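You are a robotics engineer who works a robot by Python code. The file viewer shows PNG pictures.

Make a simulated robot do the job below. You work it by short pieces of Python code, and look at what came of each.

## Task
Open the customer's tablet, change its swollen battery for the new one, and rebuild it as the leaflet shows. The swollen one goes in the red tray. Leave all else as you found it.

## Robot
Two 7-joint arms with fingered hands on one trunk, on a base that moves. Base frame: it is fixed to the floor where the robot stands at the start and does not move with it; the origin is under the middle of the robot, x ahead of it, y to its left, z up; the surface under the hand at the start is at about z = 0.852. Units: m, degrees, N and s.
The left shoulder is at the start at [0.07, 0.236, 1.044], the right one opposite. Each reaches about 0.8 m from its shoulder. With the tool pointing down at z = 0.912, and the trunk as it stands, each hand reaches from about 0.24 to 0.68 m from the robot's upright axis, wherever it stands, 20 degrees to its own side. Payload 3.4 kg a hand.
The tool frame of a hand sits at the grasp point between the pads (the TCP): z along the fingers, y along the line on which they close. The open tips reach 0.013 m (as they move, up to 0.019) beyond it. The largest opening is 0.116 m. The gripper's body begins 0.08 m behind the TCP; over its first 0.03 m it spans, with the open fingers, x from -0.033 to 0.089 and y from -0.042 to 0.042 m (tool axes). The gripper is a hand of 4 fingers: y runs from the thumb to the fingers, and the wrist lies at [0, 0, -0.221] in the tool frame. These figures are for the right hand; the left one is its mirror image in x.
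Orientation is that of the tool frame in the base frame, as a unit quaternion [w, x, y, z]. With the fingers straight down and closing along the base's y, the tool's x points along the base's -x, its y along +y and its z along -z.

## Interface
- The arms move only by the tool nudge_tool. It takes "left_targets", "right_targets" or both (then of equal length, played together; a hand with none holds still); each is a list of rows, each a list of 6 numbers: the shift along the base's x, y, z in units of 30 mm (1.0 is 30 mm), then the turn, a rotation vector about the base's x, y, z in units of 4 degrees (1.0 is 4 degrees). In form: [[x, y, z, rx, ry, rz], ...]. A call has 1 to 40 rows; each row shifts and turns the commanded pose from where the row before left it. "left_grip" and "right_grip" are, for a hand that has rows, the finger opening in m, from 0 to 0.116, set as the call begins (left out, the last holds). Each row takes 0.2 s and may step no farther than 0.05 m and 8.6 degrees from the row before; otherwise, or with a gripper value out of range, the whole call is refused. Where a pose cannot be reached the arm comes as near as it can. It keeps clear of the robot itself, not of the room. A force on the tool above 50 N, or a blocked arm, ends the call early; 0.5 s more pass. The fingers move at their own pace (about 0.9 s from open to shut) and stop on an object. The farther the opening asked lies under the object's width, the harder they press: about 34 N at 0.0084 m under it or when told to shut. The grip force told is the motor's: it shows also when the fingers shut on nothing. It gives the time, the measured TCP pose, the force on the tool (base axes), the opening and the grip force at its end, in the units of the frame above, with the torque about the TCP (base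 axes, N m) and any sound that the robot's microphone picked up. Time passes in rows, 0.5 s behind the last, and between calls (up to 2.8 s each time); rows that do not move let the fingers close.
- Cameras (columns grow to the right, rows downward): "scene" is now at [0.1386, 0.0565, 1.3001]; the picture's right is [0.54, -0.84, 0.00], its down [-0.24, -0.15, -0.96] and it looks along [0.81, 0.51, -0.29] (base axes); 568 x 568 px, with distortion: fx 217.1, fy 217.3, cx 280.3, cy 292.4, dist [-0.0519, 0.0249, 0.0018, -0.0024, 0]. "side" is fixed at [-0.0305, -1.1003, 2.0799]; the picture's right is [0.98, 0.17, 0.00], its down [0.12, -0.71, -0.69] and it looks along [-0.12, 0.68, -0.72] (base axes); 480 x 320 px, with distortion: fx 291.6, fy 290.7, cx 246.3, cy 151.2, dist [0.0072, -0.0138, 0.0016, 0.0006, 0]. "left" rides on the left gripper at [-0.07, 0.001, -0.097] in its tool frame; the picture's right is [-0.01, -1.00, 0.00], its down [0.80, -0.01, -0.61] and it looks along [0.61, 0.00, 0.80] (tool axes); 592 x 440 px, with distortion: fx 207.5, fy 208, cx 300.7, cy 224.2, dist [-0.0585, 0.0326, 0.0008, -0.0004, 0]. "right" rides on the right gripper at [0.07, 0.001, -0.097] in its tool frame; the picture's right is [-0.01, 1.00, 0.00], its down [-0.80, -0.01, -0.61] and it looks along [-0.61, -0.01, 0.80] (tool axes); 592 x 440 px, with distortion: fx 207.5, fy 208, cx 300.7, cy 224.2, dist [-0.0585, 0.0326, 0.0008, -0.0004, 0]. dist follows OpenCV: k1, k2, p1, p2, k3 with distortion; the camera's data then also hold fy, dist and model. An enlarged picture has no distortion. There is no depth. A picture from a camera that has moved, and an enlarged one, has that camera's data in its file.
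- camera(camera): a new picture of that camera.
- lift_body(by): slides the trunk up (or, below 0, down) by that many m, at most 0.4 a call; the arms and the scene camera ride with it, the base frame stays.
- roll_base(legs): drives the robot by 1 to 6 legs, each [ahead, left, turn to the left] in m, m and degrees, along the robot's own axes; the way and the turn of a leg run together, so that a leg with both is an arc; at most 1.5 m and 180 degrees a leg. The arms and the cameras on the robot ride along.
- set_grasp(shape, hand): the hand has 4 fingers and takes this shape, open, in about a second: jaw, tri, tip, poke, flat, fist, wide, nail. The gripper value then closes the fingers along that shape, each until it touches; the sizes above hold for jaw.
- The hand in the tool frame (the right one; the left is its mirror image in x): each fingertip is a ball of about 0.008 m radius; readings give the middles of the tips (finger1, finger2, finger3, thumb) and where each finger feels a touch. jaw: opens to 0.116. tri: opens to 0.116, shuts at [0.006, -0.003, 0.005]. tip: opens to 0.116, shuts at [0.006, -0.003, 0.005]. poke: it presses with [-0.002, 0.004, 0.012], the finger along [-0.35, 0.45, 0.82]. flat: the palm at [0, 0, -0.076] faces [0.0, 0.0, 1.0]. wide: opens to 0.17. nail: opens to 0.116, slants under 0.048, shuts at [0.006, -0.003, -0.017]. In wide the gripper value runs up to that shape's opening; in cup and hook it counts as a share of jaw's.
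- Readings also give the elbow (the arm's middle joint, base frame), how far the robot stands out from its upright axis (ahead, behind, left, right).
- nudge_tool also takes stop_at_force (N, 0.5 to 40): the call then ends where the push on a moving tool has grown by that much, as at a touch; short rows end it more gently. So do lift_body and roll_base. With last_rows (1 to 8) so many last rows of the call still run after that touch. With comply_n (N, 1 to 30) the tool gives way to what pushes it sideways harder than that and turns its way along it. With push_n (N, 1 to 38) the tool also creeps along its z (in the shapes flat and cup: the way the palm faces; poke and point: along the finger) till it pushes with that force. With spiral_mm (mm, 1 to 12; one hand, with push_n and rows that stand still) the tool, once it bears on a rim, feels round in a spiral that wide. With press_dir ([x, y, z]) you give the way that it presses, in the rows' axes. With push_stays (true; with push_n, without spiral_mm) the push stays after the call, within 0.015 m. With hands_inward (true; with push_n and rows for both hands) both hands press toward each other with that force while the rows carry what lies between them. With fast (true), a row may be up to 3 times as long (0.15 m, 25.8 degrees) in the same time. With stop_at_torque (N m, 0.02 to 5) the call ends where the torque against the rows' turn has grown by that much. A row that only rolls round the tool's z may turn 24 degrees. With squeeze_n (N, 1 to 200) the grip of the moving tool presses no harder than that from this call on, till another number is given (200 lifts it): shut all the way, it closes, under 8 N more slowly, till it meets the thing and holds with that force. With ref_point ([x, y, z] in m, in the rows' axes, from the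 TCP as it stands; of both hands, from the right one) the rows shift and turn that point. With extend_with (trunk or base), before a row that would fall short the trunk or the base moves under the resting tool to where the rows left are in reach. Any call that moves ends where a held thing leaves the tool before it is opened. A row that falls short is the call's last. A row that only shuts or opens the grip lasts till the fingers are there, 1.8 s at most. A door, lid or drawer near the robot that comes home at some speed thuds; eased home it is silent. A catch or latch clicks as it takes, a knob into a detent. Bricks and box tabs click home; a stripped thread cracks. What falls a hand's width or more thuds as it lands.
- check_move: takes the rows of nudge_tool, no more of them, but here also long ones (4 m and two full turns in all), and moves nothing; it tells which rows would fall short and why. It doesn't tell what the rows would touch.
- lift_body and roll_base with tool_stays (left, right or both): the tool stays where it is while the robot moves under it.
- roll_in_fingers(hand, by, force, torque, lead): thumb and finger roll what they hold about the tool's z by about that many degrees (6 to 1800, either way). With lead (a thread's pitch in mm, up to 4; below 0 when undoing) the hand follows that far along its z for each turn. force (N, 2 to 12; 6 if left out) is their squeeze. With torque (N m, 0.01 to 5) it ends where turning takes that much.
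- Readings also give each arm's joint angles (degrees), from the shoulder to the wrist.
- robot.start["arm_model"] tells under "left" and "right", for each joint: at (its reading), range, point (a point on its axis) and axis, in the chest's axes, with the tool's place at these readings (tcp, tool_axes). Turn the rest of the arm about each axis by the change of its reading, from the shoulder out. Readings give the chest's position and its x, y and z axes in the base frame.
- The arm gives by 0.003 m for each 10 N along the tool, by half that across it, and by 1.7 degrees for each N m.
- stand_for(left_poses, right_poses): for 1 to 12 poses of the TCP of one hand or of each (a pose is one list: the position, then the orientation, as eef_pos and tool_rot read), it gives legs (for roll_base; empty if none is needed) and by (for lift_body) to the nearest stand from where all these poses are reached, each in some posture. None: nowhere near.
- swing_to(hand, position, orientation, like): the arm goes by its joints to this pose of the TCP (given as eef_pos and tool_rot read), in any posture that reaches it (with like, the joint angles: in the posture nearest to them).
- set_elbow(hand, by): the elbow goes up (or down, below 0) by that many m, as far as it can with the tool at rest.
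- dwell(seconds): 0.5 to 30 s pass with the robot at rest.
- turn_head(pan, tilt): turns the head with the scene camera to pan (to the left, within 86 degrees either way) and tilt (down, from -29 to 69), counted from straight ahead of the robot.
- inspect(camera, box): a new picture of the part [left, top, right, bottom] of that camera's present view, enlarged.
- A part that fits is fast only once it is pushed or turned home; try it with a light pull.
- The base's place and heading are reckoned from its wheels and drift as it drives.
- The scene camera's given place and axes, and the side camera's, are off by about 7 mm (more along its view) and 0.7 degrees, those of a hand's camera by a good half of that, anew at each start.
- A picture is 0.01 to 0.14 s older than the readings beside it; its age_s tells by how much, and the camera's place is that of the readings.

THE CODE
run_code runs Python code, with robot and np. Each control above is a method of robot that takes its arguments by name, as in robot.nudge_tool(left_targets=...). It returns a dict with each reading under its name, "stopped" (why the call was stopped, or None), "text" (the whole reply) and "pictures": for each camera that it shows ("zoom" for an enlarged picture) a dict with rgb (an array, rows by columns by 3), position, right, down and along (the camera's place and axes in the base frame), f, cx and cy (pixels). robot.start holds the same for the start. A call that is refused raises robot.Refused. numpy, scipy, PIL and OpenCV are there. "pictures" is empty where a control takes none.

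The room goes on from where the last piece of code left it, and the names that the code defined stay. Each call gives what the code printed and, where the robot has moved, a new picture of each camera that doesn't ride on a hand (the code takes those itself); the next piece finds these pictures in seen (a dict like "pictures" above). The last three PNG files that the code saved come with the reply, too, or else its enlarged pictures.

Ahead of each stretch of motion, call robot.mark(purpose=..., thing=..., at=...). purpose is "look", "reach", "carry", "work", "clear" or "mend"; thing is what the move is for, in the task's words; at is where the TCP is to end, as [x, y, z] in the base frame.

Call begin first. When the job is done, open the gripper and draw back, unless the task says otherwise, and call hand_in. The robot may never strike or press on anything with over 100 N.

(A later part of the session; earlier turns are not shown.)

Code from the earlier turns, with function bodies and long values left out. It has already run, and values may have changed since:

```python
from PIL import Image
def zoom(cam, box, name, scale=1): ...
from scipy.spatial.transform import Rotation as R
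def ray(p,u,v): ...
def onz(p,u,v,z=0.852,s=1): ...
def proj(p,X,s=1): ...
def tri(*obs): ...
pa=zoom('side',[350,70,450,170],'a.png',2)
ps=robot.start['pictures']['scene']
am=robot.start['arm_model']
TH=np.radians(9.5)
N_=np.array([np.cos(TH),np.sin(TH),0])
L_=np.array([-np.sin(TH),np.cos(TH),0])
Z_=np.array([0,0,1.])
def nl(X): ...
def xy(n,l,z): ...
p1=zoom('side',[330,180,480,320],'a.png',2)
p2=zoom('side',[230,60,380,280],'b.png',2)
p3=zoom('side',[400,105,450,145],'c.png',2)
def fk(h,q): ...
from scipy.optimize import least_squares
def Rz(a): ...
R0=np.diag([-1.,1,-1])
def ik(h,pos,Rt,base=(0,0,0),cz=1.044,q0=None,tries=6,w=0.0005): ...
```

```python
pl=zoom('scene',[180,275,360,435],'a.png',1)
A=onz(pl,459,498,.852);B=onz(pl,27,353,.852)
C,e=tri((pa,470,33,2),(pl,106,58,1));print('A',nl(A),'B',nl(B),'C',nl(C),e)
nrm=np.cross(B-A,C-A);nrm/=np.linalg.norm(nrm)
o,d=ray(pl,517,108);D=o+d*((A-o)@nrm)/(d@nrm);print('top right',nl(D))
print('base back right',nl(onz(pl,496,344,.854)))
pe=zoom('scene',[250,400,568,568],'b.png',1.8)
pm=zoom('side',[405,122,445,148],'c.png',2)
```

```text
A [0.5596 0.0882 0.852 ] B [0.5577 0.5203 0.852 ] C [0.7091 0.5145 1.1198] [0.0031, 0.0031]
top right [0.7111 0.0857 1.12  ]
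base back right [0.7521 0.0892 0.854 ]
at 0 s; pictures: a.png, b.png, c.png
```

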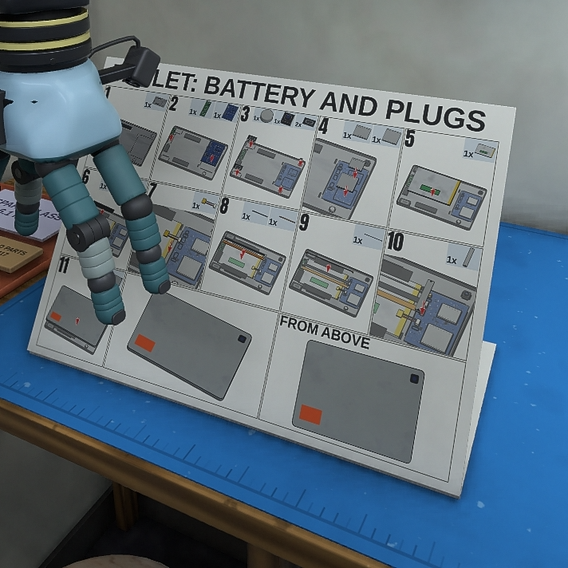

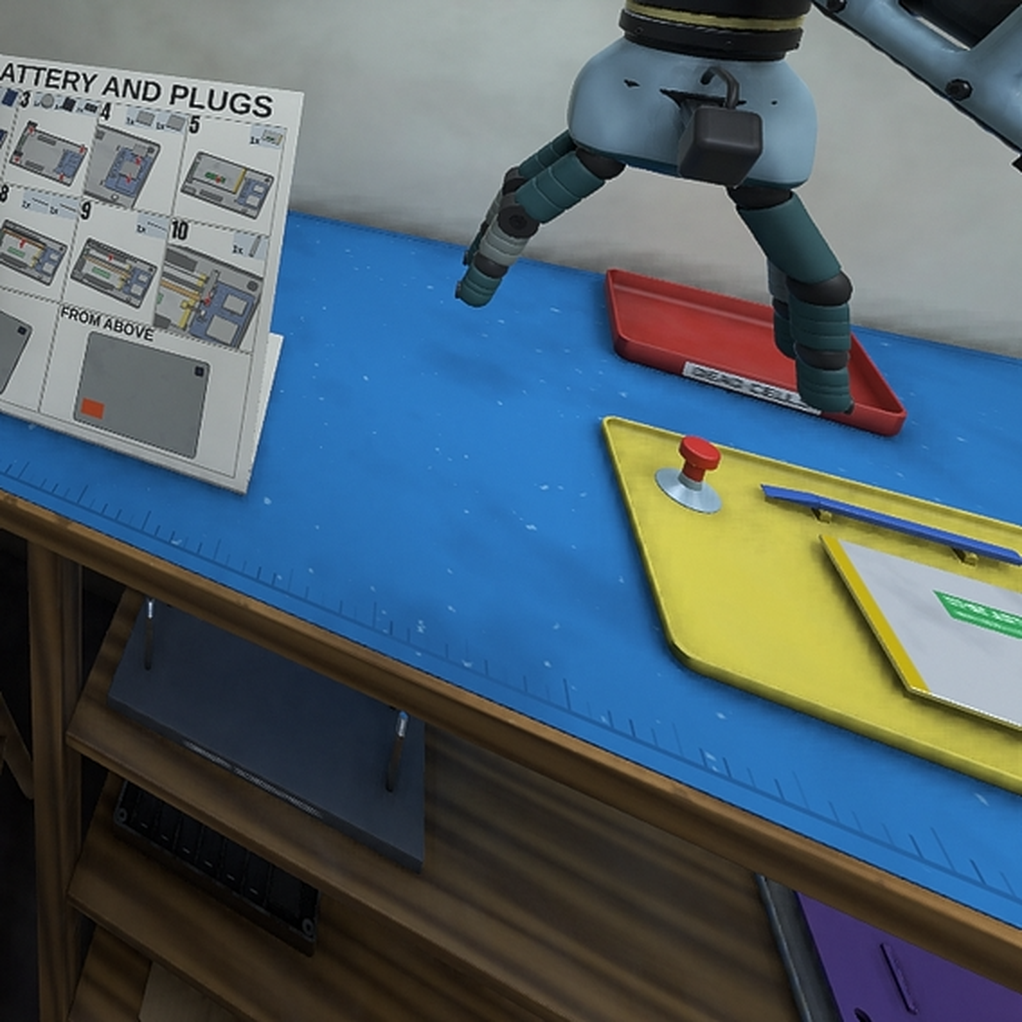

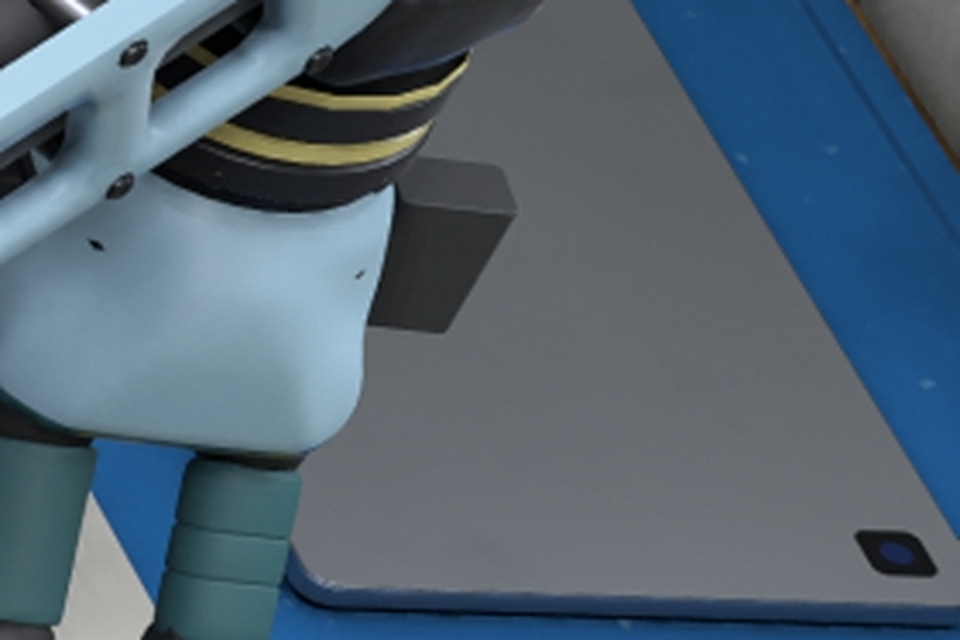

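```python
for n_,uv in dict(e1=(0,497),e2=(500,707),e3=(1022,933),y1=(603,418),y4=(676,655),w1=(290,210),w2=(1022,355),r1=(610,270),r2=(615,350),r3=(905,425)).items(): print(n_,nl(onz(pe,*uv,.854,1.8)))
def Rtool(yaw,tilt=0,tdir=None):
    # yaw in bench frame; tilt: fingers lean toward bench direction tdir
    Rm=Rz(yaw+9.5)@R0
    if tilt:
        a=np.radians((yaw if tdir is None else tdir)+9.5);d=np.array([np.cos(a),np.sin(a),0])
        Rm=R.from_rotvec(np.cross(d,Z_)*np.radians(tilt)).as_matrix()@Rm
    return Rm
def leafdist(P):
    q=nl(P);u=np.array([0.711-0.559,0,1.12-0.852]);Lu=np.linalg.norm(u);u/=Lu
    r=q-np.array([0.559,0.087,0.852]);a=np.clip(r@u,0,Lu);b=np.clip(r[1],0,0.435)
    return np.linalg.norm(r-a*u-np.array([0,b,0]))
def armclear(pts,tcp):
    ch=[pts[1],pts[3],pts[5],tcp];m=9
    for a,b in zip(ch[:-1],ch[1:]):
        for s in np.linspace(0,1,15): m=min(m,leafdist(a+(b-a)*s))
    return m
def stand(n,l,h): 
    p=xy(n,l,0);return (p[0],p[1],h+9.5)
for st in [(0.22,-0.03,20),(0.22,-0.08,30),(0.22,-0.1,20)]:
  for cz in (1.044,1.15):
    print('stand',st,cz)
    for name,h,P,Rt in [('drag','right',(0.855,0.19,.875),Rtool(60,25)),('drag30','right',(0.86,0.185,.875),Rtool(70,30)),('dragend','right',(0.55,-0.05,.875),Rtool(-30)),('y0','right',(0.62,-0.06,.87),Rtool(0)),('y90','right',(0.58,-0.06,.87),Rtool(90)),('y-90','right',(0.64,-0.33,.87),Rtool(-90)),('red','right',(0.93,-0.28,.88),Rtool(-90,0)),('hold','left',(0.53,0.02,.87),Rtool(0,35,-45))]:
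        e,q,pts=ik(h,xy(*P),Rt,stand(*st),cz,q0=am[h]['at'])
        print('  ',name,round(e,3),q.round(0),'clear',round(armclear(pts,xy(*P)),3),'elbow',nl(pts[3]).round(2))
```

```text
e1 [0.4854 0.2543 0.854 ]
e2 [ 0.4779 -0.0687  0.854 ]
e3 [ 0.4704 -0.2679  0.854 ]
y1 [ 0.7494 -0.1748  0.854 ]
y4 [ 0.5482 -0.1676  0.854 ]
w1 [1.023  0.1208 0.854 ]
w2 [ 0.9982 -0.5622  0.854 ]
r1 [ 1.0182 -0.2394  0.854 ]
r2 [ 0.8558 -0.2074  0.854 ]
r3 [ 0.8382 -0.4045  0.854 ]
stand (0.22, -0.03, 20) 1.044
   drag 0.0 [  98.    4. -102.   42.  -75.   64.   86.] clear 0.075 elbow [ 0.62 -0.13  1.08]
   drag30 0.0 [ 95.  10. -97.  46. -74.  60.  74.] clear 0.104 elbow [ 0.63 -0.15  1.07]
   dragend 0.0 [  72.   46.  -61.  138.  -87.  110. -131.] clear 0.138 elbow [ 0.62 -0.33  0.99]
   y0 0.0 [ 146.   39. -140.  127.  -58.   62.  171.] clear 0.147 elbow [ 0.55 -0.33  1.22]
   y90 0.0 [ 116.   53. -106.  134.  -75.   83.   98.] clear 0.147 elbow [ 0.59 -0.36  1.12]
   y-90 0.0 [ -41.   67.   60.  130.  -93.  114. -139.] clear 0.413 elbow [ 0.41 -0.49  0.97]
   red 0.0 [  89.   41.  -66.   32. -111.  101. -171.] clear 0.382 elbow [ 0.63 -0.3   1.05]
   hold 0.0 [  75.   30.  -77.  139. -118.   76.   -4.] clear 0.075 elbow [0.39 0.4  0.98]
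stand (0.22, -0.03, 20) 1.15
   drag 0.0 [  87.    2. -105.   39.  -77.   54.   85.] clear 0.067 elbow [ 0.62 -0.12  1.13]
   drag30 0.0 [  85.    8. -100.   42.  -75.   51.   70.] clear 0.097 elbow [ 0.62 -0.14  1.12]
   dragend 0.0 [ 112.   44. -123.  137.  -92.   67. -131.] clear 0.138 elbow [ 0.62 -0.32  1.21]
   y0 0.013 [  34.   41.  -43.  126. -121.  114.  171.] clear 0.147 elbow [ 0.55 -0.34  0.98]
   y90 0.0 [ 112.   48. -125.  134.  -92.   67.  102.] clear 0.147 elbow [ 0.61 -0.34  1.21]
   y-90 0.0 [ -46.   60.   45.  130. -109.   99. -144.] clear 0.417 elbow [ 0.38 -0.49  1.05]
   red 0.0 [  76.   41.  -64.   33. -109.   90. -170.] clear 0.384 elbow [ 0.63 -0.3   1.11]
   hold 0.0 [  45.   31.  -76.  135. -142.   76.  -17.] clear 0.075 elbow [0.33 0.39 0.98]
stand (0.22, -0.08, 30) 1.044
   drag 0.0 [  99.   14. -104.   50.  -78.   63.   95.] clear 0.084 elbow [ 0.65 -0.15  1.08]
   drag30 0.0 [  97.   20. -100.   54.  -77.   58.   82.] clear 0.111 elbow [ 0.66 -0.18  1.07]
   dragend 0.0 [  71.   48.  -60.  139.  -87.  110. -122.] clear 0.138 elbow [ 0.66 -0.31  0.99]
   y0 0.0 [-27. 142.  32. 130. 125. -59.  -3.] clear 0.147 elbow [ 0.58 -0.33  1.23]
   y90 0.0 [ 117.   57. -106.  136.  -75.   84.  107.] clear 0.147 elbow [ 0.64 -0.36  1.11]
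   y-90 0.0 [ -56.   57.   77.  139.  -90.  114. -133.] clear 0.413 elbow [ 0.43 -0.51  0.97]
   red 0.0 [  78.   59.  -55.   56. -110.  106. -158.] clear 0.409 elbow [ 0.65 -0.37  1.03]
   hold 0.0 [  69.   30.  -72.  133. -113.   75.  -21.] clear 0.075 elbow [0.31 0.37 0.96]
stand (0.22, -0.08, 30) 1.15
   drag 0.0 [  89.   12. -107.   47.  -80.   52.   94.] clear 0.077 elbow [ 0.65 -0.14  1.14]
   drag30 0.0 [  87.   18. -103.   51.  -78.   48.   80.] clear 0.105 elbow [ 0.66 -0.17  1.13]
   dragend 0.0 [ 112.   46. -123.  139.  -92.   68. -121.] clear 0.138 elbow [ 0.66 -0.31  1.21]
   y0 0.0 [  93.   58. -105.  129.   83.  -80.   12.] clear 0.147 elbow [ 0.65 -0.36  1.15]
   y90 0.0 [ 108.   53. -121.  136.  -94.   71.  111.] clear 0.147 elbow [ 0.66 -0.34  1.19]
   y-90 0.0 [ -57.   49.   56.  138. -110.  100. -139.] clear 0.417 elbow [ 0.4  -0.51  1.05]
   red 0.0 [  64.   59.  -54.   56. -108.   93. -158.] clear 0.416 elbow [ 0.64 -0.37  1.09]
   hold 0.0 [  48.   31.  -75.  129. -132.   70.  -30.] clear 0.075 elbow [0.27 0.35 0.99]
stand (0.22, -0.1, 20) 1.044
   drag 0.172 [ 93. -17. -97.  11. -76.  64.  77.] clear 0.066 elbow [ 0.57 -0.11  1.06]
   drag30 0.114 [  87.  -16.  -39.   11.   52.  -67. -118.] clear 0.091 elbow [ 0.58 -0.12  1.05]
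   dragend 0.0 [  81.   32.  -71.  126.  -88.  106. -127.] clear 0.138 elbow [ 0.64 -0.33  1.01]
   y0 0.0 [ 143.   22. -137.  116.  -48.   57.  171.] clear 0.147 elbow [ 0.56 -0.32  1.24]
   y90 0.0 [ 110.   38. -100.  123.  -76.   84.  103.] clear 0.147 elbow [ 0.62 -0.36  1.12]
   y-90 0.0 [162. -15. 146. 134.  33.  44. 145.] clear 0.401 elbow [ 0.44 -0.21  1.29]
   red 0.0 [  89.   35.  -68.   34. -109.  101. -163.] clear 0.407 elbow [ 0.64 -0.34  1.05]
   hold 0.0 [  60.   45.  -62.  143. -113.   78.  -20.] clear 0.075 elbow [0.32 0.37 0.95]
stand (0.22, -0.1, 20) 1.15
   drag 0.208 [ 82. -17. -98.  11. -80.  53.  76.] clear 0.06 elbow [ 0.56 -0.12  1.11]
   drag30 0.159 [  76.  -16.  -44.   11.   54.  -56. -121.] clear 0.086 elbow [ 0.57 -0.13  1.11]
   dragend 0.0 [ 109.   28. -118.  126.  -86.   66. -127.] clear 0.138 elbow [ 0.63 -0.32  1.22]
   y0 0.016 [  99.   36. -111.  116.  -90.   73. -171.] clear 0.147 elbow [ 0.63 -0.35  1.18]
   y90 0.0 [ 111.   30. -122.  123.  -85.   63.  106.] clear 0.147 elbow [ 0.63 -0.33  1.23]
   y-90 0.0 [138. -16. 146. 133.  68.  35. 118.] clear 0.372 elbow [ 0.53 -0.18  1.33]
   red 0.0 [  77.   35.  -67.   35. -109.   90. -162.] clear 0.406 elbow [ 0.63 -0.35  1.11]
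   hold 0.0 [  32.   44.  -60.  139. -135.   73.  -32.] clear 0.075 elbow [0.26 0.35 0.98]
at 0 s; pictures: none, as the robot has not moved
```

```python
from scipy.spatial.transform import Slerp
S=dict(robot.start)
def upd(r):
    for k,v in r.items():
        if k not in('pictures',): S[k]=v
    return r
def q2R(q): return R.from_quat([q[1],q[2],q[3],q[0]]).as_matrix()
def R2q(M):
    q=R.from_matrix(M).as_quat();return [float(q[3]),float(q[0]),float(q[1]),float(q[2])]
def pose(h): return np.array(S[h+'_eef_pos'],float),q2R(S[h+'_tool_rot'])
def path(p0,R0_,wps,v=0.035,w=7.5,n=None,smooth=True):
    P=[np.array(p0,float)]+[np.array(a,float) for a,b in wps];Rs=[R0_]+[b for a,b in wps]
    T=[0]
    for i in range(1,len(P)):
        ang=np.degrees(R.from_matrix(Rs[i]@Rs[i-1].T).magnitude())
        T.append(T[-1]+max(np.linalg.norm(P[i]-P[i-1])/v,ang/w,1e-3))
    T=np.array(T);P=np.array(P)
    if n is None: n=int(np.ceil(T[-1]*(1.12 if smooth and T[-1]>3 else 1)))
    n=max(n,1);u=np.arange(n+1)/n
    if smooth and n>=5:
        sp=np.ones(n);sp[0]=0.6;sp[-1]=0.45;sp[-2]=0.85;u=np.r_[0,np.cumsum(sp)]/sp.sum()
    t=np.clip(u*T[-1],0,T[-1]);pp=np.stack([np.interp(t,T,P[:,k]) for k in range(3)],1)
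    if smooth and len(P)>2 and n>=5:
        q=pp.copy();q[1:-1]=0.2*pp[:-2]+0.6*pp[1:-1]+0.2*pp[2:];pp=q
    rr=Slerp(T,R.from_matrix(np.array(Rs)))(t)
    rows=[]
    for i in range(1,n+1):
        rows.append([float(x) for x in np.r_[(pp[i]-pp[i-1])/0.03,np.degrees((rr[i]*rr[i-1].inv()).as_rotvec())/4]])
    return rows
def yawof(Rm):
    y=Rm[:,1];return (np.degrees(np.arctan2(y[1],y[0]))-90-9.5)%360
def show(r,hs=('right',)):
    for h in hs:
        p,Rm=pose(h)
        print(h,'nl',nl(p).round(4),'yaw %.1f'%yawof(Rm),'z',nl(Rm[:,2]).round(3),'F',nl(np.array(S[h+'_force'])).round(1),'T',S[h+'_wrist_torque'],'w',S[h+'_gripper_width'],'gf',S[h+'_grasp_force'],'q',S[h+'_joint angles'])
    ex=[l for l in r['text'].split('\n') if not any(l.startswith(k) for k in('left_','right_','trunk travel','robot x','stands out','chest ','head pan','t:'))]
    ex+=[l for l in r['text'].split('\n') if 'touch' in l and l not in ex]
    print('t',S['t'],'stopped',r['stopped'],'|',' | '.join(ex))
def go(h,wps,grip=None,v=0.035,w=7.5,n=None,hold=0,smooth=True,quiet=False,**kw):
    rows=path(*pose(h),wps,v,w,n,smooth)+[[0]*6]*hold
    a={h+'_targets':rows}
    if grip is not None:a[h+'_grip']=grip
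    r=upd(robot.nudge_tool(**a,**kw))
    if not quiet: show(r,(h,))
    return r
def mark(purpose,thing,at): robot.mark(purpose=purpose,thing=thing,at=[float(x) for x in at])
ST=stand(0.21,-0.05,22);print(ST)
# pre-drag pose in the final stand, expressed for the start stand
Pf=xy(0.74,-0.09,1.04);Rf=Rtool(240,25,60)
B=Rz(ST[2]);Pp=B.T@(Pf-np.array([ST[0],ST[1],0.1]));Rp=B.T@Rf
print(Pp)
e,q,pts=ik('right',Pp,Rp,(0,0,0),1.044,q0=[110,20,-100,80,-70,80,-70]);print(e,q.round(0),pts[3])
for P,Rt in [((0.865,0.2,.875),Rtool(243,35,63)),((0.865,0.0,.875),Rtool(243,15,63)),((0.53,-0.05,.875),Rtool(153))]:
    e,q,pts=ik('right',xy(*P),Rt,ST,1.144,q0=q);print(e,q.round(0),armclear(pts,xy(*P)),nl(pts[3]))
```

```text
(np.float64(0.21537235661585247), np.float64(-0.01465428284611927), 31.5)
[ 0.4764 -0.2356  0.94  ]
7.3739133850516e-06 [114.  71. -99. 116. -80.  74. -82.] [ 0.1744 -0.4877  1.0864]
3.170560780519595e-05 [  83.    6.  -98.   39.  -82.   45. -100.] 0.08880667223032011 [ 0.6146 -0.1433  1.109 ]
5.393958991373189e-06 [  91.   33. -103.   65.  -81.   64. -101.] 0.19086551857639733 [ 0.6354 -0.2713  1.143 ]
2.2079553707000965e-05 [  95.   47. -106.  138.  -96.   79.   50.] 0.14179745099155583 [ 0.6214 -0.3348  1.1555]
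at 0 s; pictures: none, as the robot has not moved
```

```python
mark('reach','the tablet',Pf)
r=upd(robot.lift_body(by=0.1));show(r)
r=upd(robot.swing_to(hand='right',position=[float(x) for x in Pp+np.array([0,0,0.1])],orientation=R2q(Rp),like=[114,71,-99,116,-80,74,-82]));show(r)
```

```text
right nl [ 0.5273 -0.0933  1.1864] yaw 350.5 z [-0.004 -0.001 -1.   ] F [0.  0.8 0.2] T [-0.02, 0.02, 0.02] w 0.1163 gf 0.1 q [121.2, -15.4, -99.4, 15.3, -64.1, 114.1, 123.8]
t 1.9 stopped None | 
right nl [ 0.4311 -0.3123  1.0406] yaw 208.6 z [ 0.37   0.203 -0.907] F [-0.1 -0.7 -0.5] T [0.01, 0.03, -0.01] w 0.1163 gf 0.1 q [109.4, 72.5, -93.2, 117.5, -81.0, 75.9, -82.1]
t 6.0 stopped None |
at 6 s; pictures: scene, side
```

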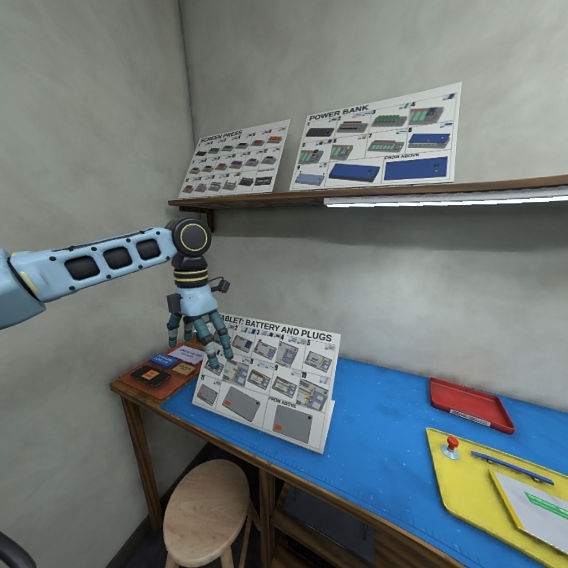

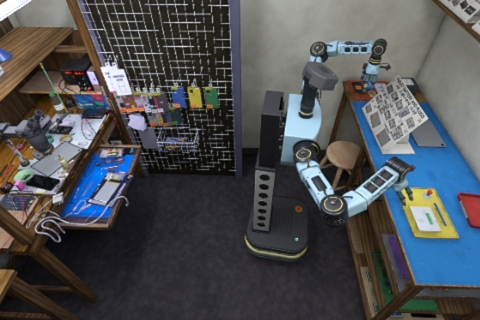

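```python
th=np.radians(31.4);M=np.array([[np.sin(th),-(1-np.cos(th))],[1-np.cos(th),np.sin(th)]])/th
al=np.linalg.solve(M,np.array(ST[:2])-np.array([0.0017,-0.0003]));print(al)
pt=zoom('side',[385,100,455,160],'a.png',2)
r=upd(robot.roll_base(legs=[[float(al[0]),float(al[1]),31.4]]));show(r,('right','left'));print(S['robot x, y, heading'])
r=upd(robot.turn_head(pan=-25,tilt=48))
p=zoom('side',[260,60,470,290],'b.png',2)
```

```text
[ 0.2044 -0.0725]
right nl [ 0.7409 -0.085   1.0397] yaw 240.5 z [ 0.205  0.368 -0.907] F [-0.2  0.1 -0.1] T [-0.01, -0.02, -0.01] w 0.1163 gf 0.1 q [109.3, 72.4, -93.3, 117.3, -81.0, 75.8, -82.1]
left nl [0.4144 0.4763 1.1562] yaw 22.2 z [-0.004 -0.    -1.   ] F [-0.  -0.1  0.1] T [0.01, 0.01, -0.01] w 0.116 gf 0.0 q [-0.6, 121.0, 20.1, 95.8, 123.9, -103.4, 105.7]
t 8.3 stopped None | 
[0.2181, -0.0163, 31.8]
at 10 s; pictures: scene, side, a.png, b.png
```

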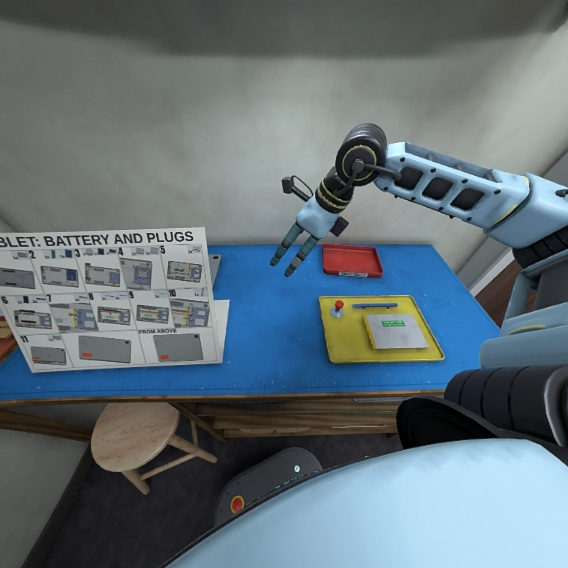

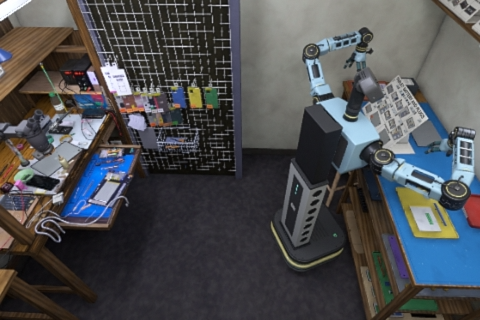

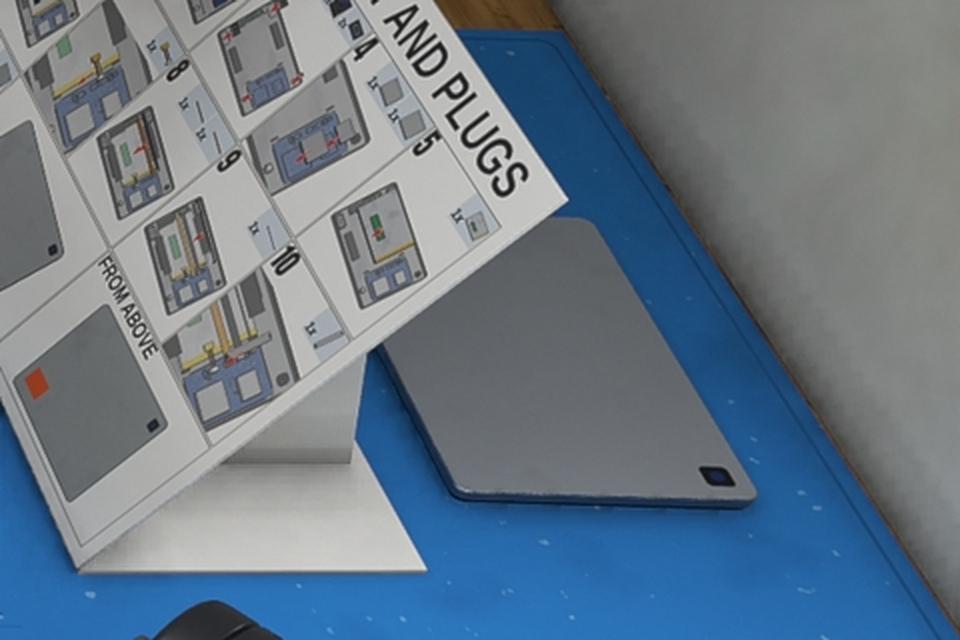

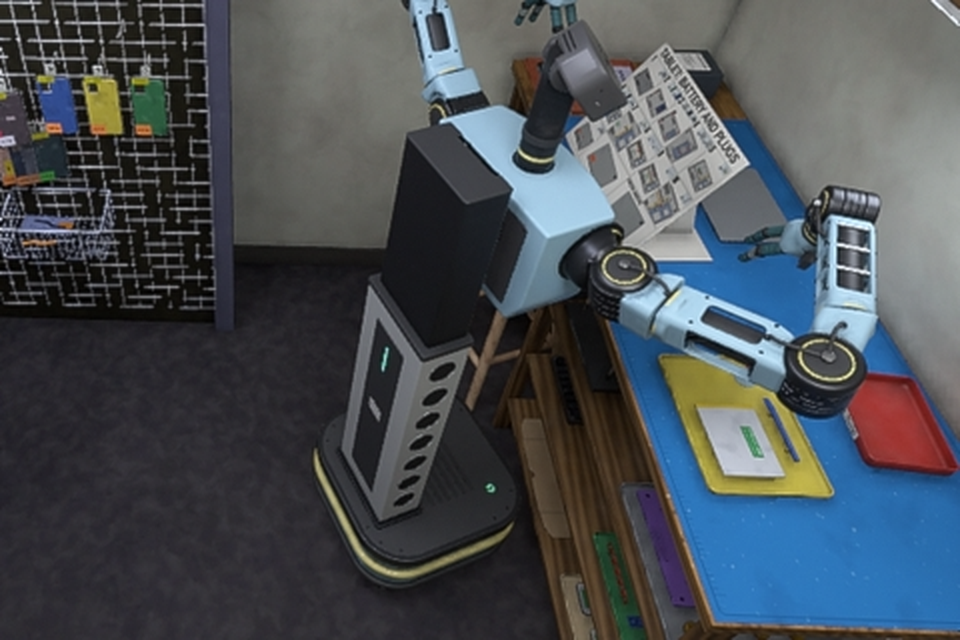

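```python
def cam(c,name,scale=2):
    r=robot.camera(camera=c);p=r['pictures'][c]
    im=Image.fromarray(p['rgb']);im.resize((int(im.width*scale),int(im.height*scale)),Image.LANCZOS).save(name);return p
for n_,uv in dict(nr=(452,490),fr=(762,499),fl=(591,218),lbr=(427,571),lfr=(79,573)).items(): print(n_,nl(onz(pt,*uv,.862 if n_[0]!='l' else .853,2)))
p1=zoom('scene',[180,225,460,405],'a.png',1.9)
pr=cam('right','b.png')
print(p1['rgb'].shape)
```

```text
nr [0.7888 0.1504 0.862 ]
fr [0.9584 0.1447 0.862 ]
fl [0.9675 0.387  0.862 ]
lbr [0.7575 0.0963 0.853 ]
lfr [0.5665 0.0932 0.853 ]
(568, 568, 3)
at 10 s; pictures: a.png, b.png
```

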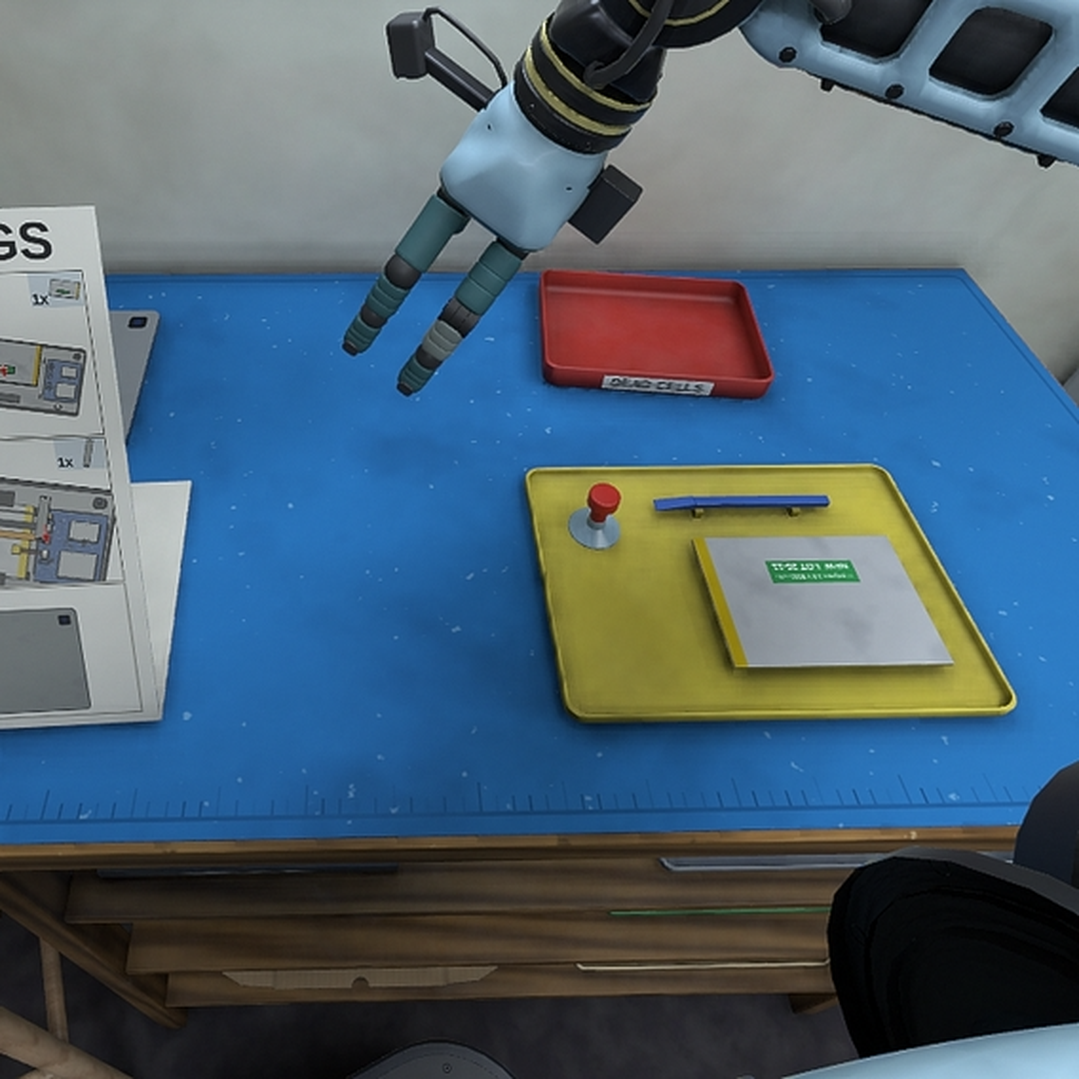

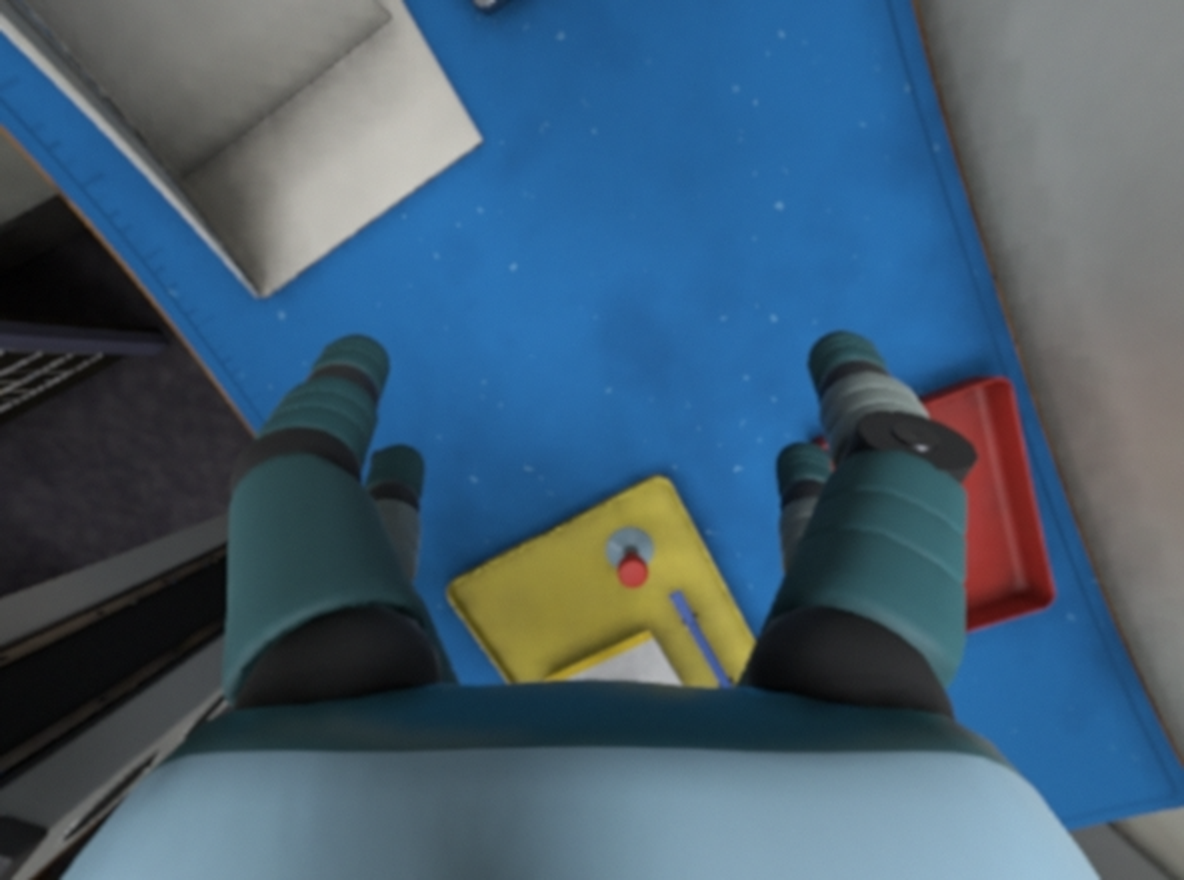

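```python
for n_,uv,z in [('tab fr',(161,310),.862),('tab edge',(128,438),.862),('lbr',(191,481),.853),('lfr',(161,720),.853),('y bl',(526,467),.858),('y fl',(568,720),.858),('y fr',(1020,708),.858),('y br',(880,464),.858),('cup',(594,527),.857),('edge',(0,843),.852),('edge',(1000,826),.852),('wall',(110,274),.852),('wall',(963,268),.852),('red bl',(541,270),.875),('red fl',(543,366),.875),('red fr',(775,378),.875),('red br',(742,279),.875)]: print(n_,nl(onz(p1,*uv,z,1.9)))
for n_,uv,z in [('lbr',(483,141),.853),('lfr',(260,298),.853),('y bl',(665,475),.858),('y fl',(445,585),.858),('cup',(630,548),.857),('tab nr',(487,10),.86)]: print('hand',n_,nl(onz(pr,*uv,z,2)))
print(tri((p1,191,481,1.9),(pr,483,141,2)),tri((p1,604,493,1.9),(pr,632,571,2)))
```

```text
tab fr [0.9709 0.1462 0.862 ]
tab edge [0.8045 0.151  0.862 ]
lbr [0.7637 0.0972 0.853 ]
lfr [0.5667 0.095  0.853 ]
y bl [ 0.7614 -0.169   0.858 ]
y fl [ 0.5522 -0.1604  0.858 ]
y fr [ 0.5464 -0.4473  0.858 ]
y br [ 0.7511 -0.4523  0.858 ]
cup [ 0.7007 -0.2103  0.857 ]
edge [0.4979 0.1776 0.852 ]
edge [ 0.4794 -0.3997  0.852 ]
wall [1.0452 0.2094 0.852 ]
wall [ 1.0145 -0.6651  0.852 ]
red bl [ 0.9995 -0.2214  0.875 ]
red fl [ 0.8609 -0.1982  0.875 ]
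red fr [ 0.8365 -0.3928  0.875 ]
red br [ 0.9758 -0.4128  0.875 ]
hand lbr [0.7531 0.0944 0.853 ]
hand lfr [0.5603 0.093  0.853 ]
hand y bl [ 0.7482 -0.1651  0.858 ]
hand y fl [ 0.5513 -0.1578  0.858 ]
hand cup [ 0.6964 -0.204   0.857 ]
hand tab nr [0.794  0.1474 0.86  ]
(array([0.7282, 0.2153, 0.8626]), [0.0026, 0.0026]) (array([ 0.7214, -0.0867,  0.8997]), [0.0038, 0.0038])
at 10 s; pictures: none, as the robot has not moved
```

```python
cT=np.array([-0.019,0,0.005])
Rd=Rtool(243,40,63)
C0=xy(0.866,0.197,0.862+0.008)
Pd=C0-Rd@cT+np.array([0,0,0.025])
wps=[(xy(0.83,0.02,0.97),Rtool(242,35,62)),(xy(0.862,0.14,0.925),Rd),(Pd,Rd)]
rows=path(*pose('right'),wps)
print(robot.check_move(right_targets=rows)['text'])
q=S['right_joint angles']
for P,Rt in wps:
    e,q,pts=ik('right',P,Rt,S['robot x, y, heading'],S['chest position'][2],q0=q);print(e,q.round(0),armclear(pts,P))
mark('reach','the tablet',Pd)
r=go('right',wps,grip=0.1)
pr=cam('right','a.png')
```

```text
every row is in reach
right fingertips at the last pose, as now bent (base frame): [[0.894, 0.345, 0.921], [0.885, 0.318, 0.897], [0.759, 0.357, 0.897], [0.768, 0.385, 0.921]]
3.0794547958812903e-06 [ 96.  52. -96.  95. -89.  53. -86.] 0.16293221419043982
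4.772005917628145e-06 [ 88.  28. -96.  70. -90.  43. -88.] 0.11647605482903704
8.87289797903915e-06 [ 84.  10. -93.  46. -87.  43. -96.] 0.08751472867580153
right nl [0.8708 0.2078 0.9123] yaw 243.2 z [ 0.286  0.572 -0.769] F [ 0.3 -0.   0.1] T [-0.03, -0.01, 0.02] w 0.1008 gf 0.1 q [84.8, 12.4, -93.1, 49.4, -87.5, 43.6, -95.4]
t 13.0 stopped None | right joints allow a turn about the tool's z of: [270.0, -70.0]
at 13 s; pictures: scene, side, a.png
```

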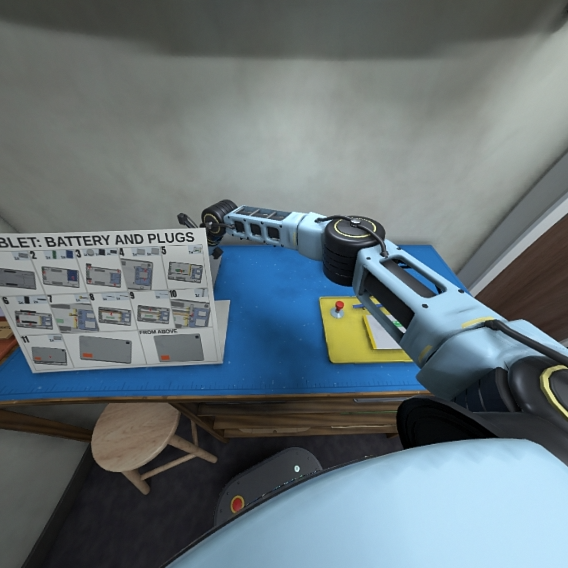

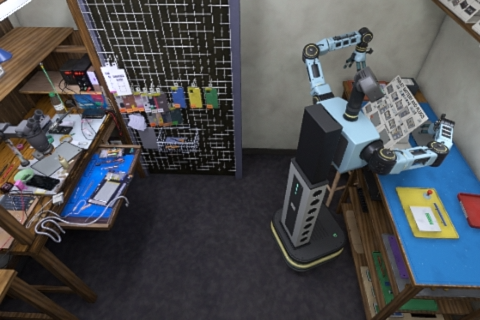

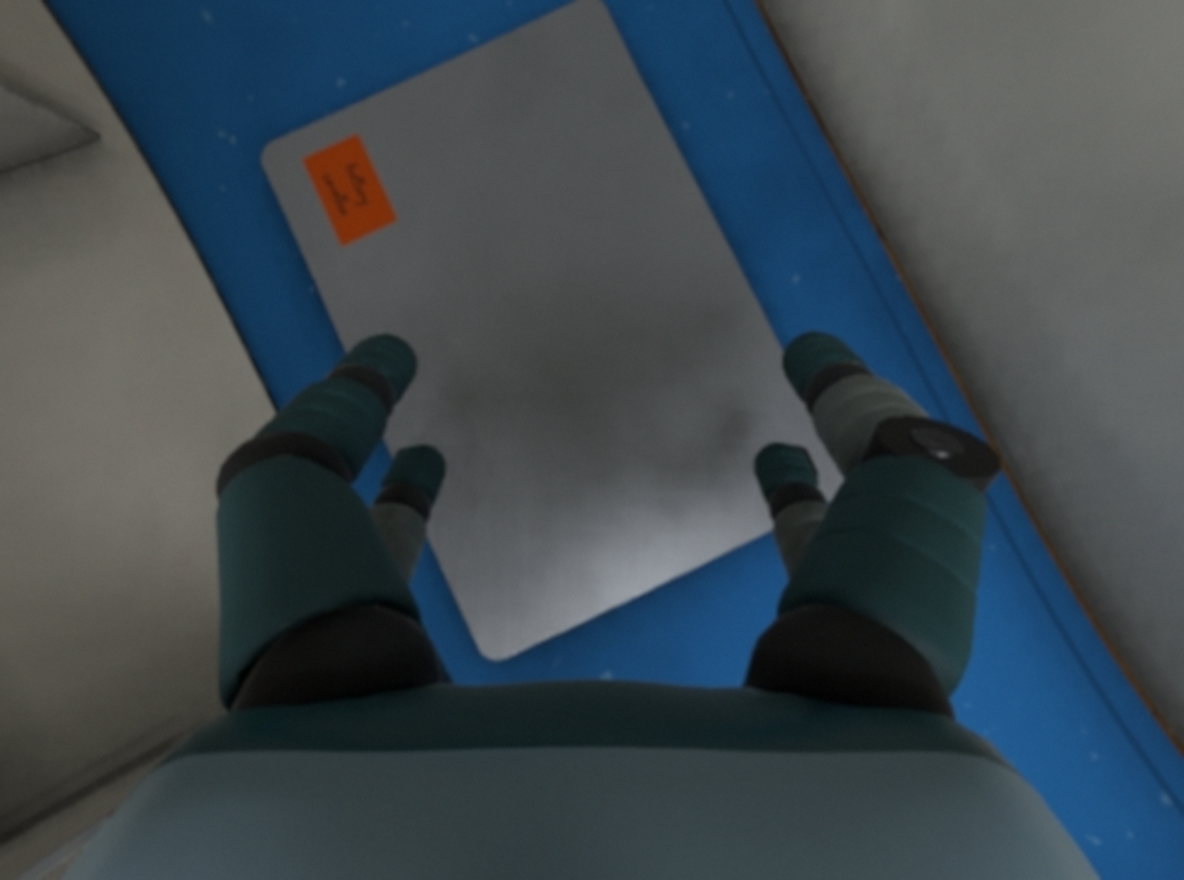

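```python
for n_,uv in dict(a=(254,146),b=(597,-10),c=(490,668),d=(772,528),e=(790,350)).items(): print(n_,nl(onz(pr,*uv,.862,2)))
p,Rm=pose('right')
print([nl(p+Rm@np.array(t)).round(3) for t in S['right_fingertips']])
mark('reach','the tablet',p-np.array([0,0,0.027]))
r=go('right',[(p-np.array([0,0,0.04]),Rd)],v=0.004,smooth=False,stop_at_force=3)
p,Rm=pose('right')
print([nl(p+Rm@np.array(t)).round(4) for t in S['right_fingertips']])
print(r['text'])
```

```text
a [0.7952 0.3928 0.862 ]
b [0.9597 0.3867 0.862 ]
c [0.7885 0.1483 0.862 ]
d [0.9164 0.1462 0.862 ]
e [0.9579 0.2072 0.862 ]
[array([0.931, 0.196, 0.921]), array([0.918, 0.171, 0.897]), array([0.814, 0.223, 0.897]), array([0.828, 0.25 , 0.921])]
right nl [0.8728 0.2079 0.8853] yaw 242.7 z [ 0.295  0.569 -0.767] F [-0.3 -0.   0.8] T [0.03, 0.05, -0.02] w 0.1005 gf 0.1 q [82.1, 11.1, -93.7, 47.0, -88.3, 40.9, -96.1]
t 15.5 stopped stopped in row 10 (right hand): the force on the tool changed by as much as was asked; the commanded pose now lies on the row's line, as far along as the tool got | right joints allow a turn about the tool's z of: [270.0, -70.0] | stopped in row 10 (right hand): the force on the tool changed by as much as was asked; the commanded pose now lies on the row's line, as far along as the tool got | right_touch: [-, -, [-0.0225, -0.065, 0.0112], -]
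[array([0.9323, 0.196 , 0.8939]), array([0.9195, 0.1702, 0.8698]), array([0.8152, 0.2242, 0.8698]), array([0.83  , 0.2507, 0.8934])]
t: 15.5
left_eef_pos: [0.3288, 0.5391, 1.1548]
left_tool_rot: [-0.001, -0.273, 0.962, -0.001]
left_force: [0.6, -0.1, 0.0]
left_wrist_torque: [-0.01, 0.01, 0.02]
left_gripper_width: 0.116
left_grasp_force: 0.2
left_shape: jaw
left_fingertips: [[-0.0192, 0.0654, 0.0043], [0.0197, 0.0654, 0.0051], [0.0193, -0.0664, 0.0048], [-0.0188, -0.0663, 0.0057]]
left_joint angles: [-0.2, 120.7, 19.9, 96.3, 123.7, -103.3, 105.9]
left_elbow: [0.051, 0.43, 1.2914]
right_eef_pos: [0.8265, 0.3491, 0.8853]
right_tool_rot: [-0.2, 0.759, 0.554, 0.276]
right_force: [-0.3, -0.1, 0.8]
right_wrist_torque: [0.03, 0.05, -0.02]
right_gripper_width: 0.1005
right_grasp_force: 0.1
right_shape: jaw
right_fingertips: [[0.0183, 0.0584, 0.0042], [-0.0193, 0.0588, 0.0042], [-0.019, -0.0587, 0.0042], [0.0194, -0.0576, 0.0055]]
right_touch: [-, -, [-0.0225, -0.065, 0.0112], -]
right_joint angles: [82.1, 11.1, -93.7, 47.0, -88.3, 40.9, -96.1]
right_elbow: [0.6426, -0.0552, 1.1063]
right joints allow a turn about the tool's z of: [270.0, -70.0]
trunk travel left (down, up): [-0.653, 0.287]
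robot x, y, heading: [0.2182, -0.0163, 31.8]
stands out: [0.775, 0.263, 0.539, 0.326]
chest position: [0.2178, -0.0113, 1.145]
chest axes: [[0.8503, 0.5264, -0.0029], [-0.5264, 0.8503, -0.001], [0.002, 0.0024, 1.0]]
head pan, tilt: [-25.0, 48.1]
stopped in row 10 (right hand): the force on the tool changed by as much as was asked; the commanded pose now lies on the row's line, as far along as the tool got
at 16 s; pictures: scene, side
```

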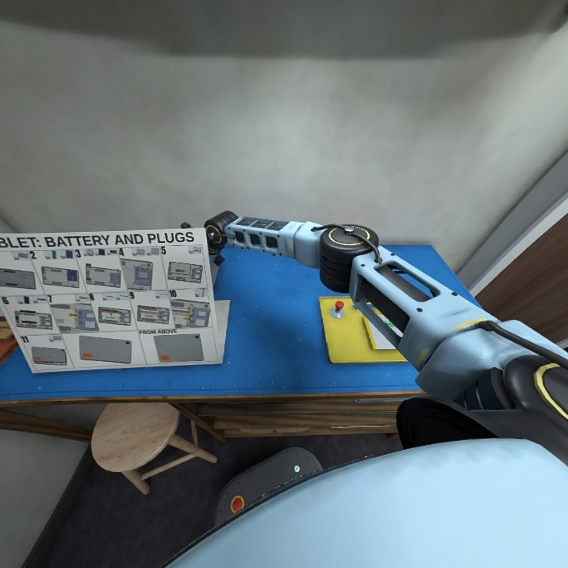

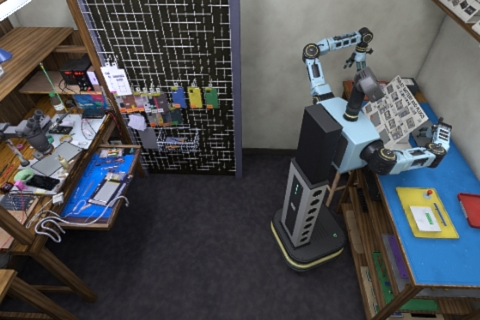

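```python
p,Rm=pose('right')
tgt=p-0.08*L_
mark('carry','the tablet',tgt)
rows=[[0]*6]*4+path(p,Rm,[(tgt,Rm)],v=0.01)
r=upd(robot.nudge_tool(right_targets=rows,push_n=10,press_dir=[0,0,-1]));show(r)
pr=cam('right','a.png')
print(S['right_fingertips'])
```

```text
right nl [0.8694 0.1309 0.8848] yaw 242.3 z [ 0.289  0.581 -0.76 ] F [ 0.   5.7 11. ] T [0.2, 0.66, -0.36] w 0.1016 gf 0.1 q [82.3, 29.3, -94.8, 67.6, -90.4, 39.1, -92.1]
t 18.8 stopped None | right joints allow a turn about the tool's z of: [260.0, -80.0] | right_touch: [-, -, [-0.0232, -0.0663, 0.0105], -]
[[0.0183, 0.0584, 0.0042], [-0.0194, 0.0582, 0.005], [-0.0197, -0.0598, 0.0052], [0.0194, -0.0576, 0.0055]]
at 19 s; pictures: scene, side, a.png
```

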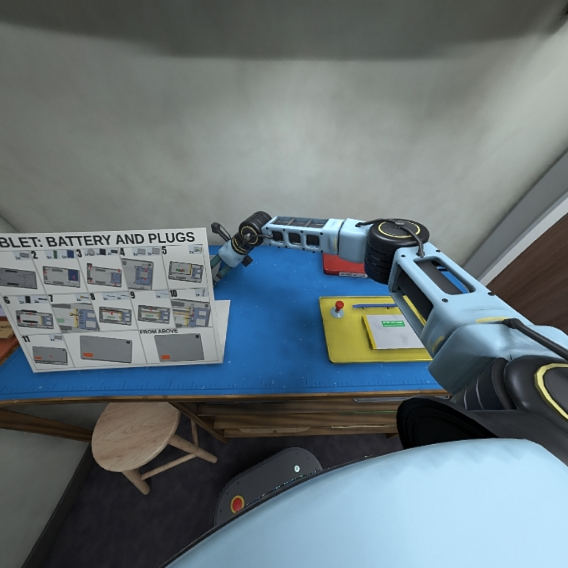

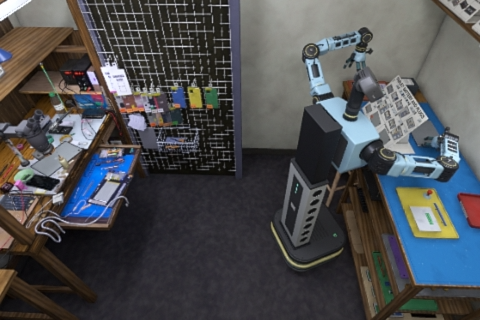

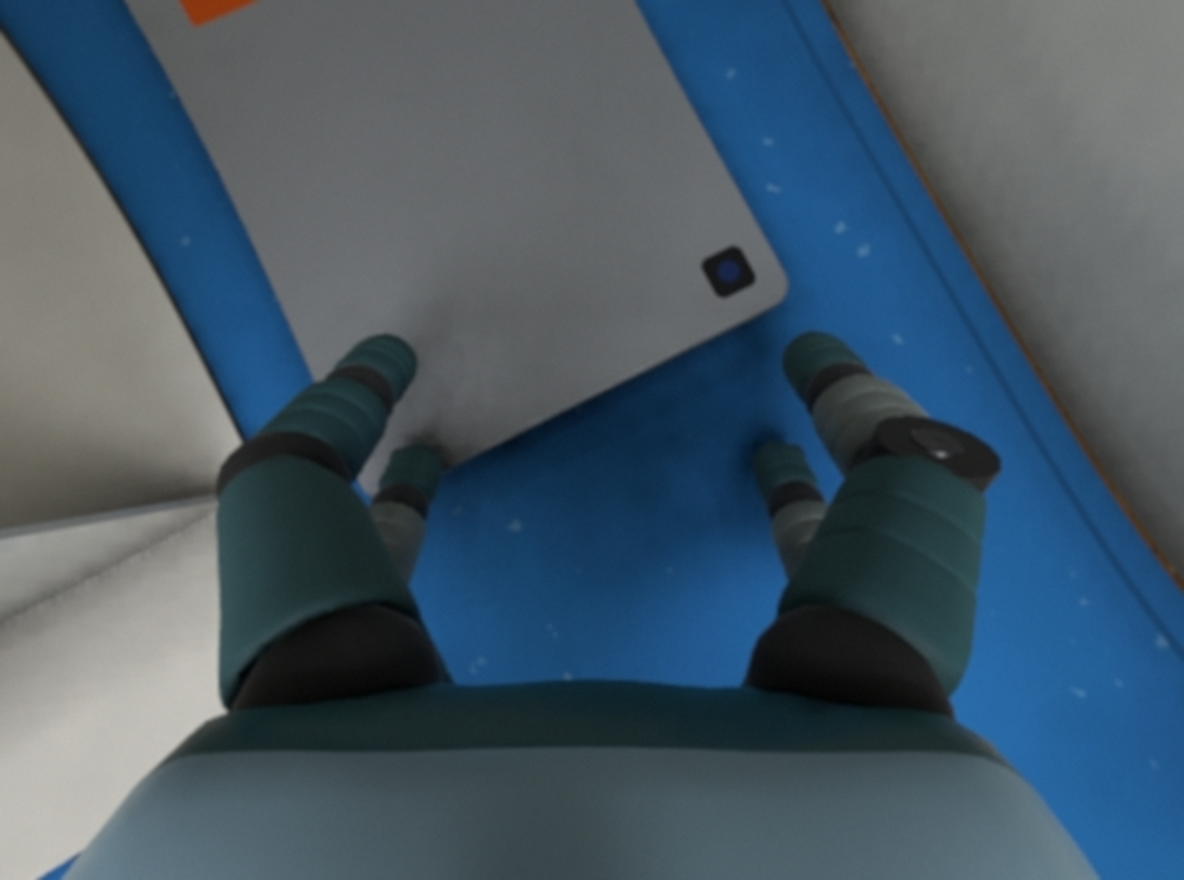

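```python
pz1=zoom('right',[200,100,420,265],'a.png',2)
pz2=zoom('right',[320,100,420,175],'b.png',2)
p3=zoom('side',[230,170,380,280],'c.png',2)
for n_,uv in dict(c=(795,298),d=(460,463),e=(636,0),f=(125,0),g=(308,375)).items(): print(n_,nl(onz(pr,*uv,.862,2)))
```

```text
c [0.9534 0.1429 0.862 ]
d [0.8226 0.147  0.862 ]
e [0.9585 0.2699 0.862 ]
f [0.793  0.3521 0.862 ]
g [0.7874 0.2017 0.862 ]
at 19 s; pictures: a.png, b.png, c.png
```

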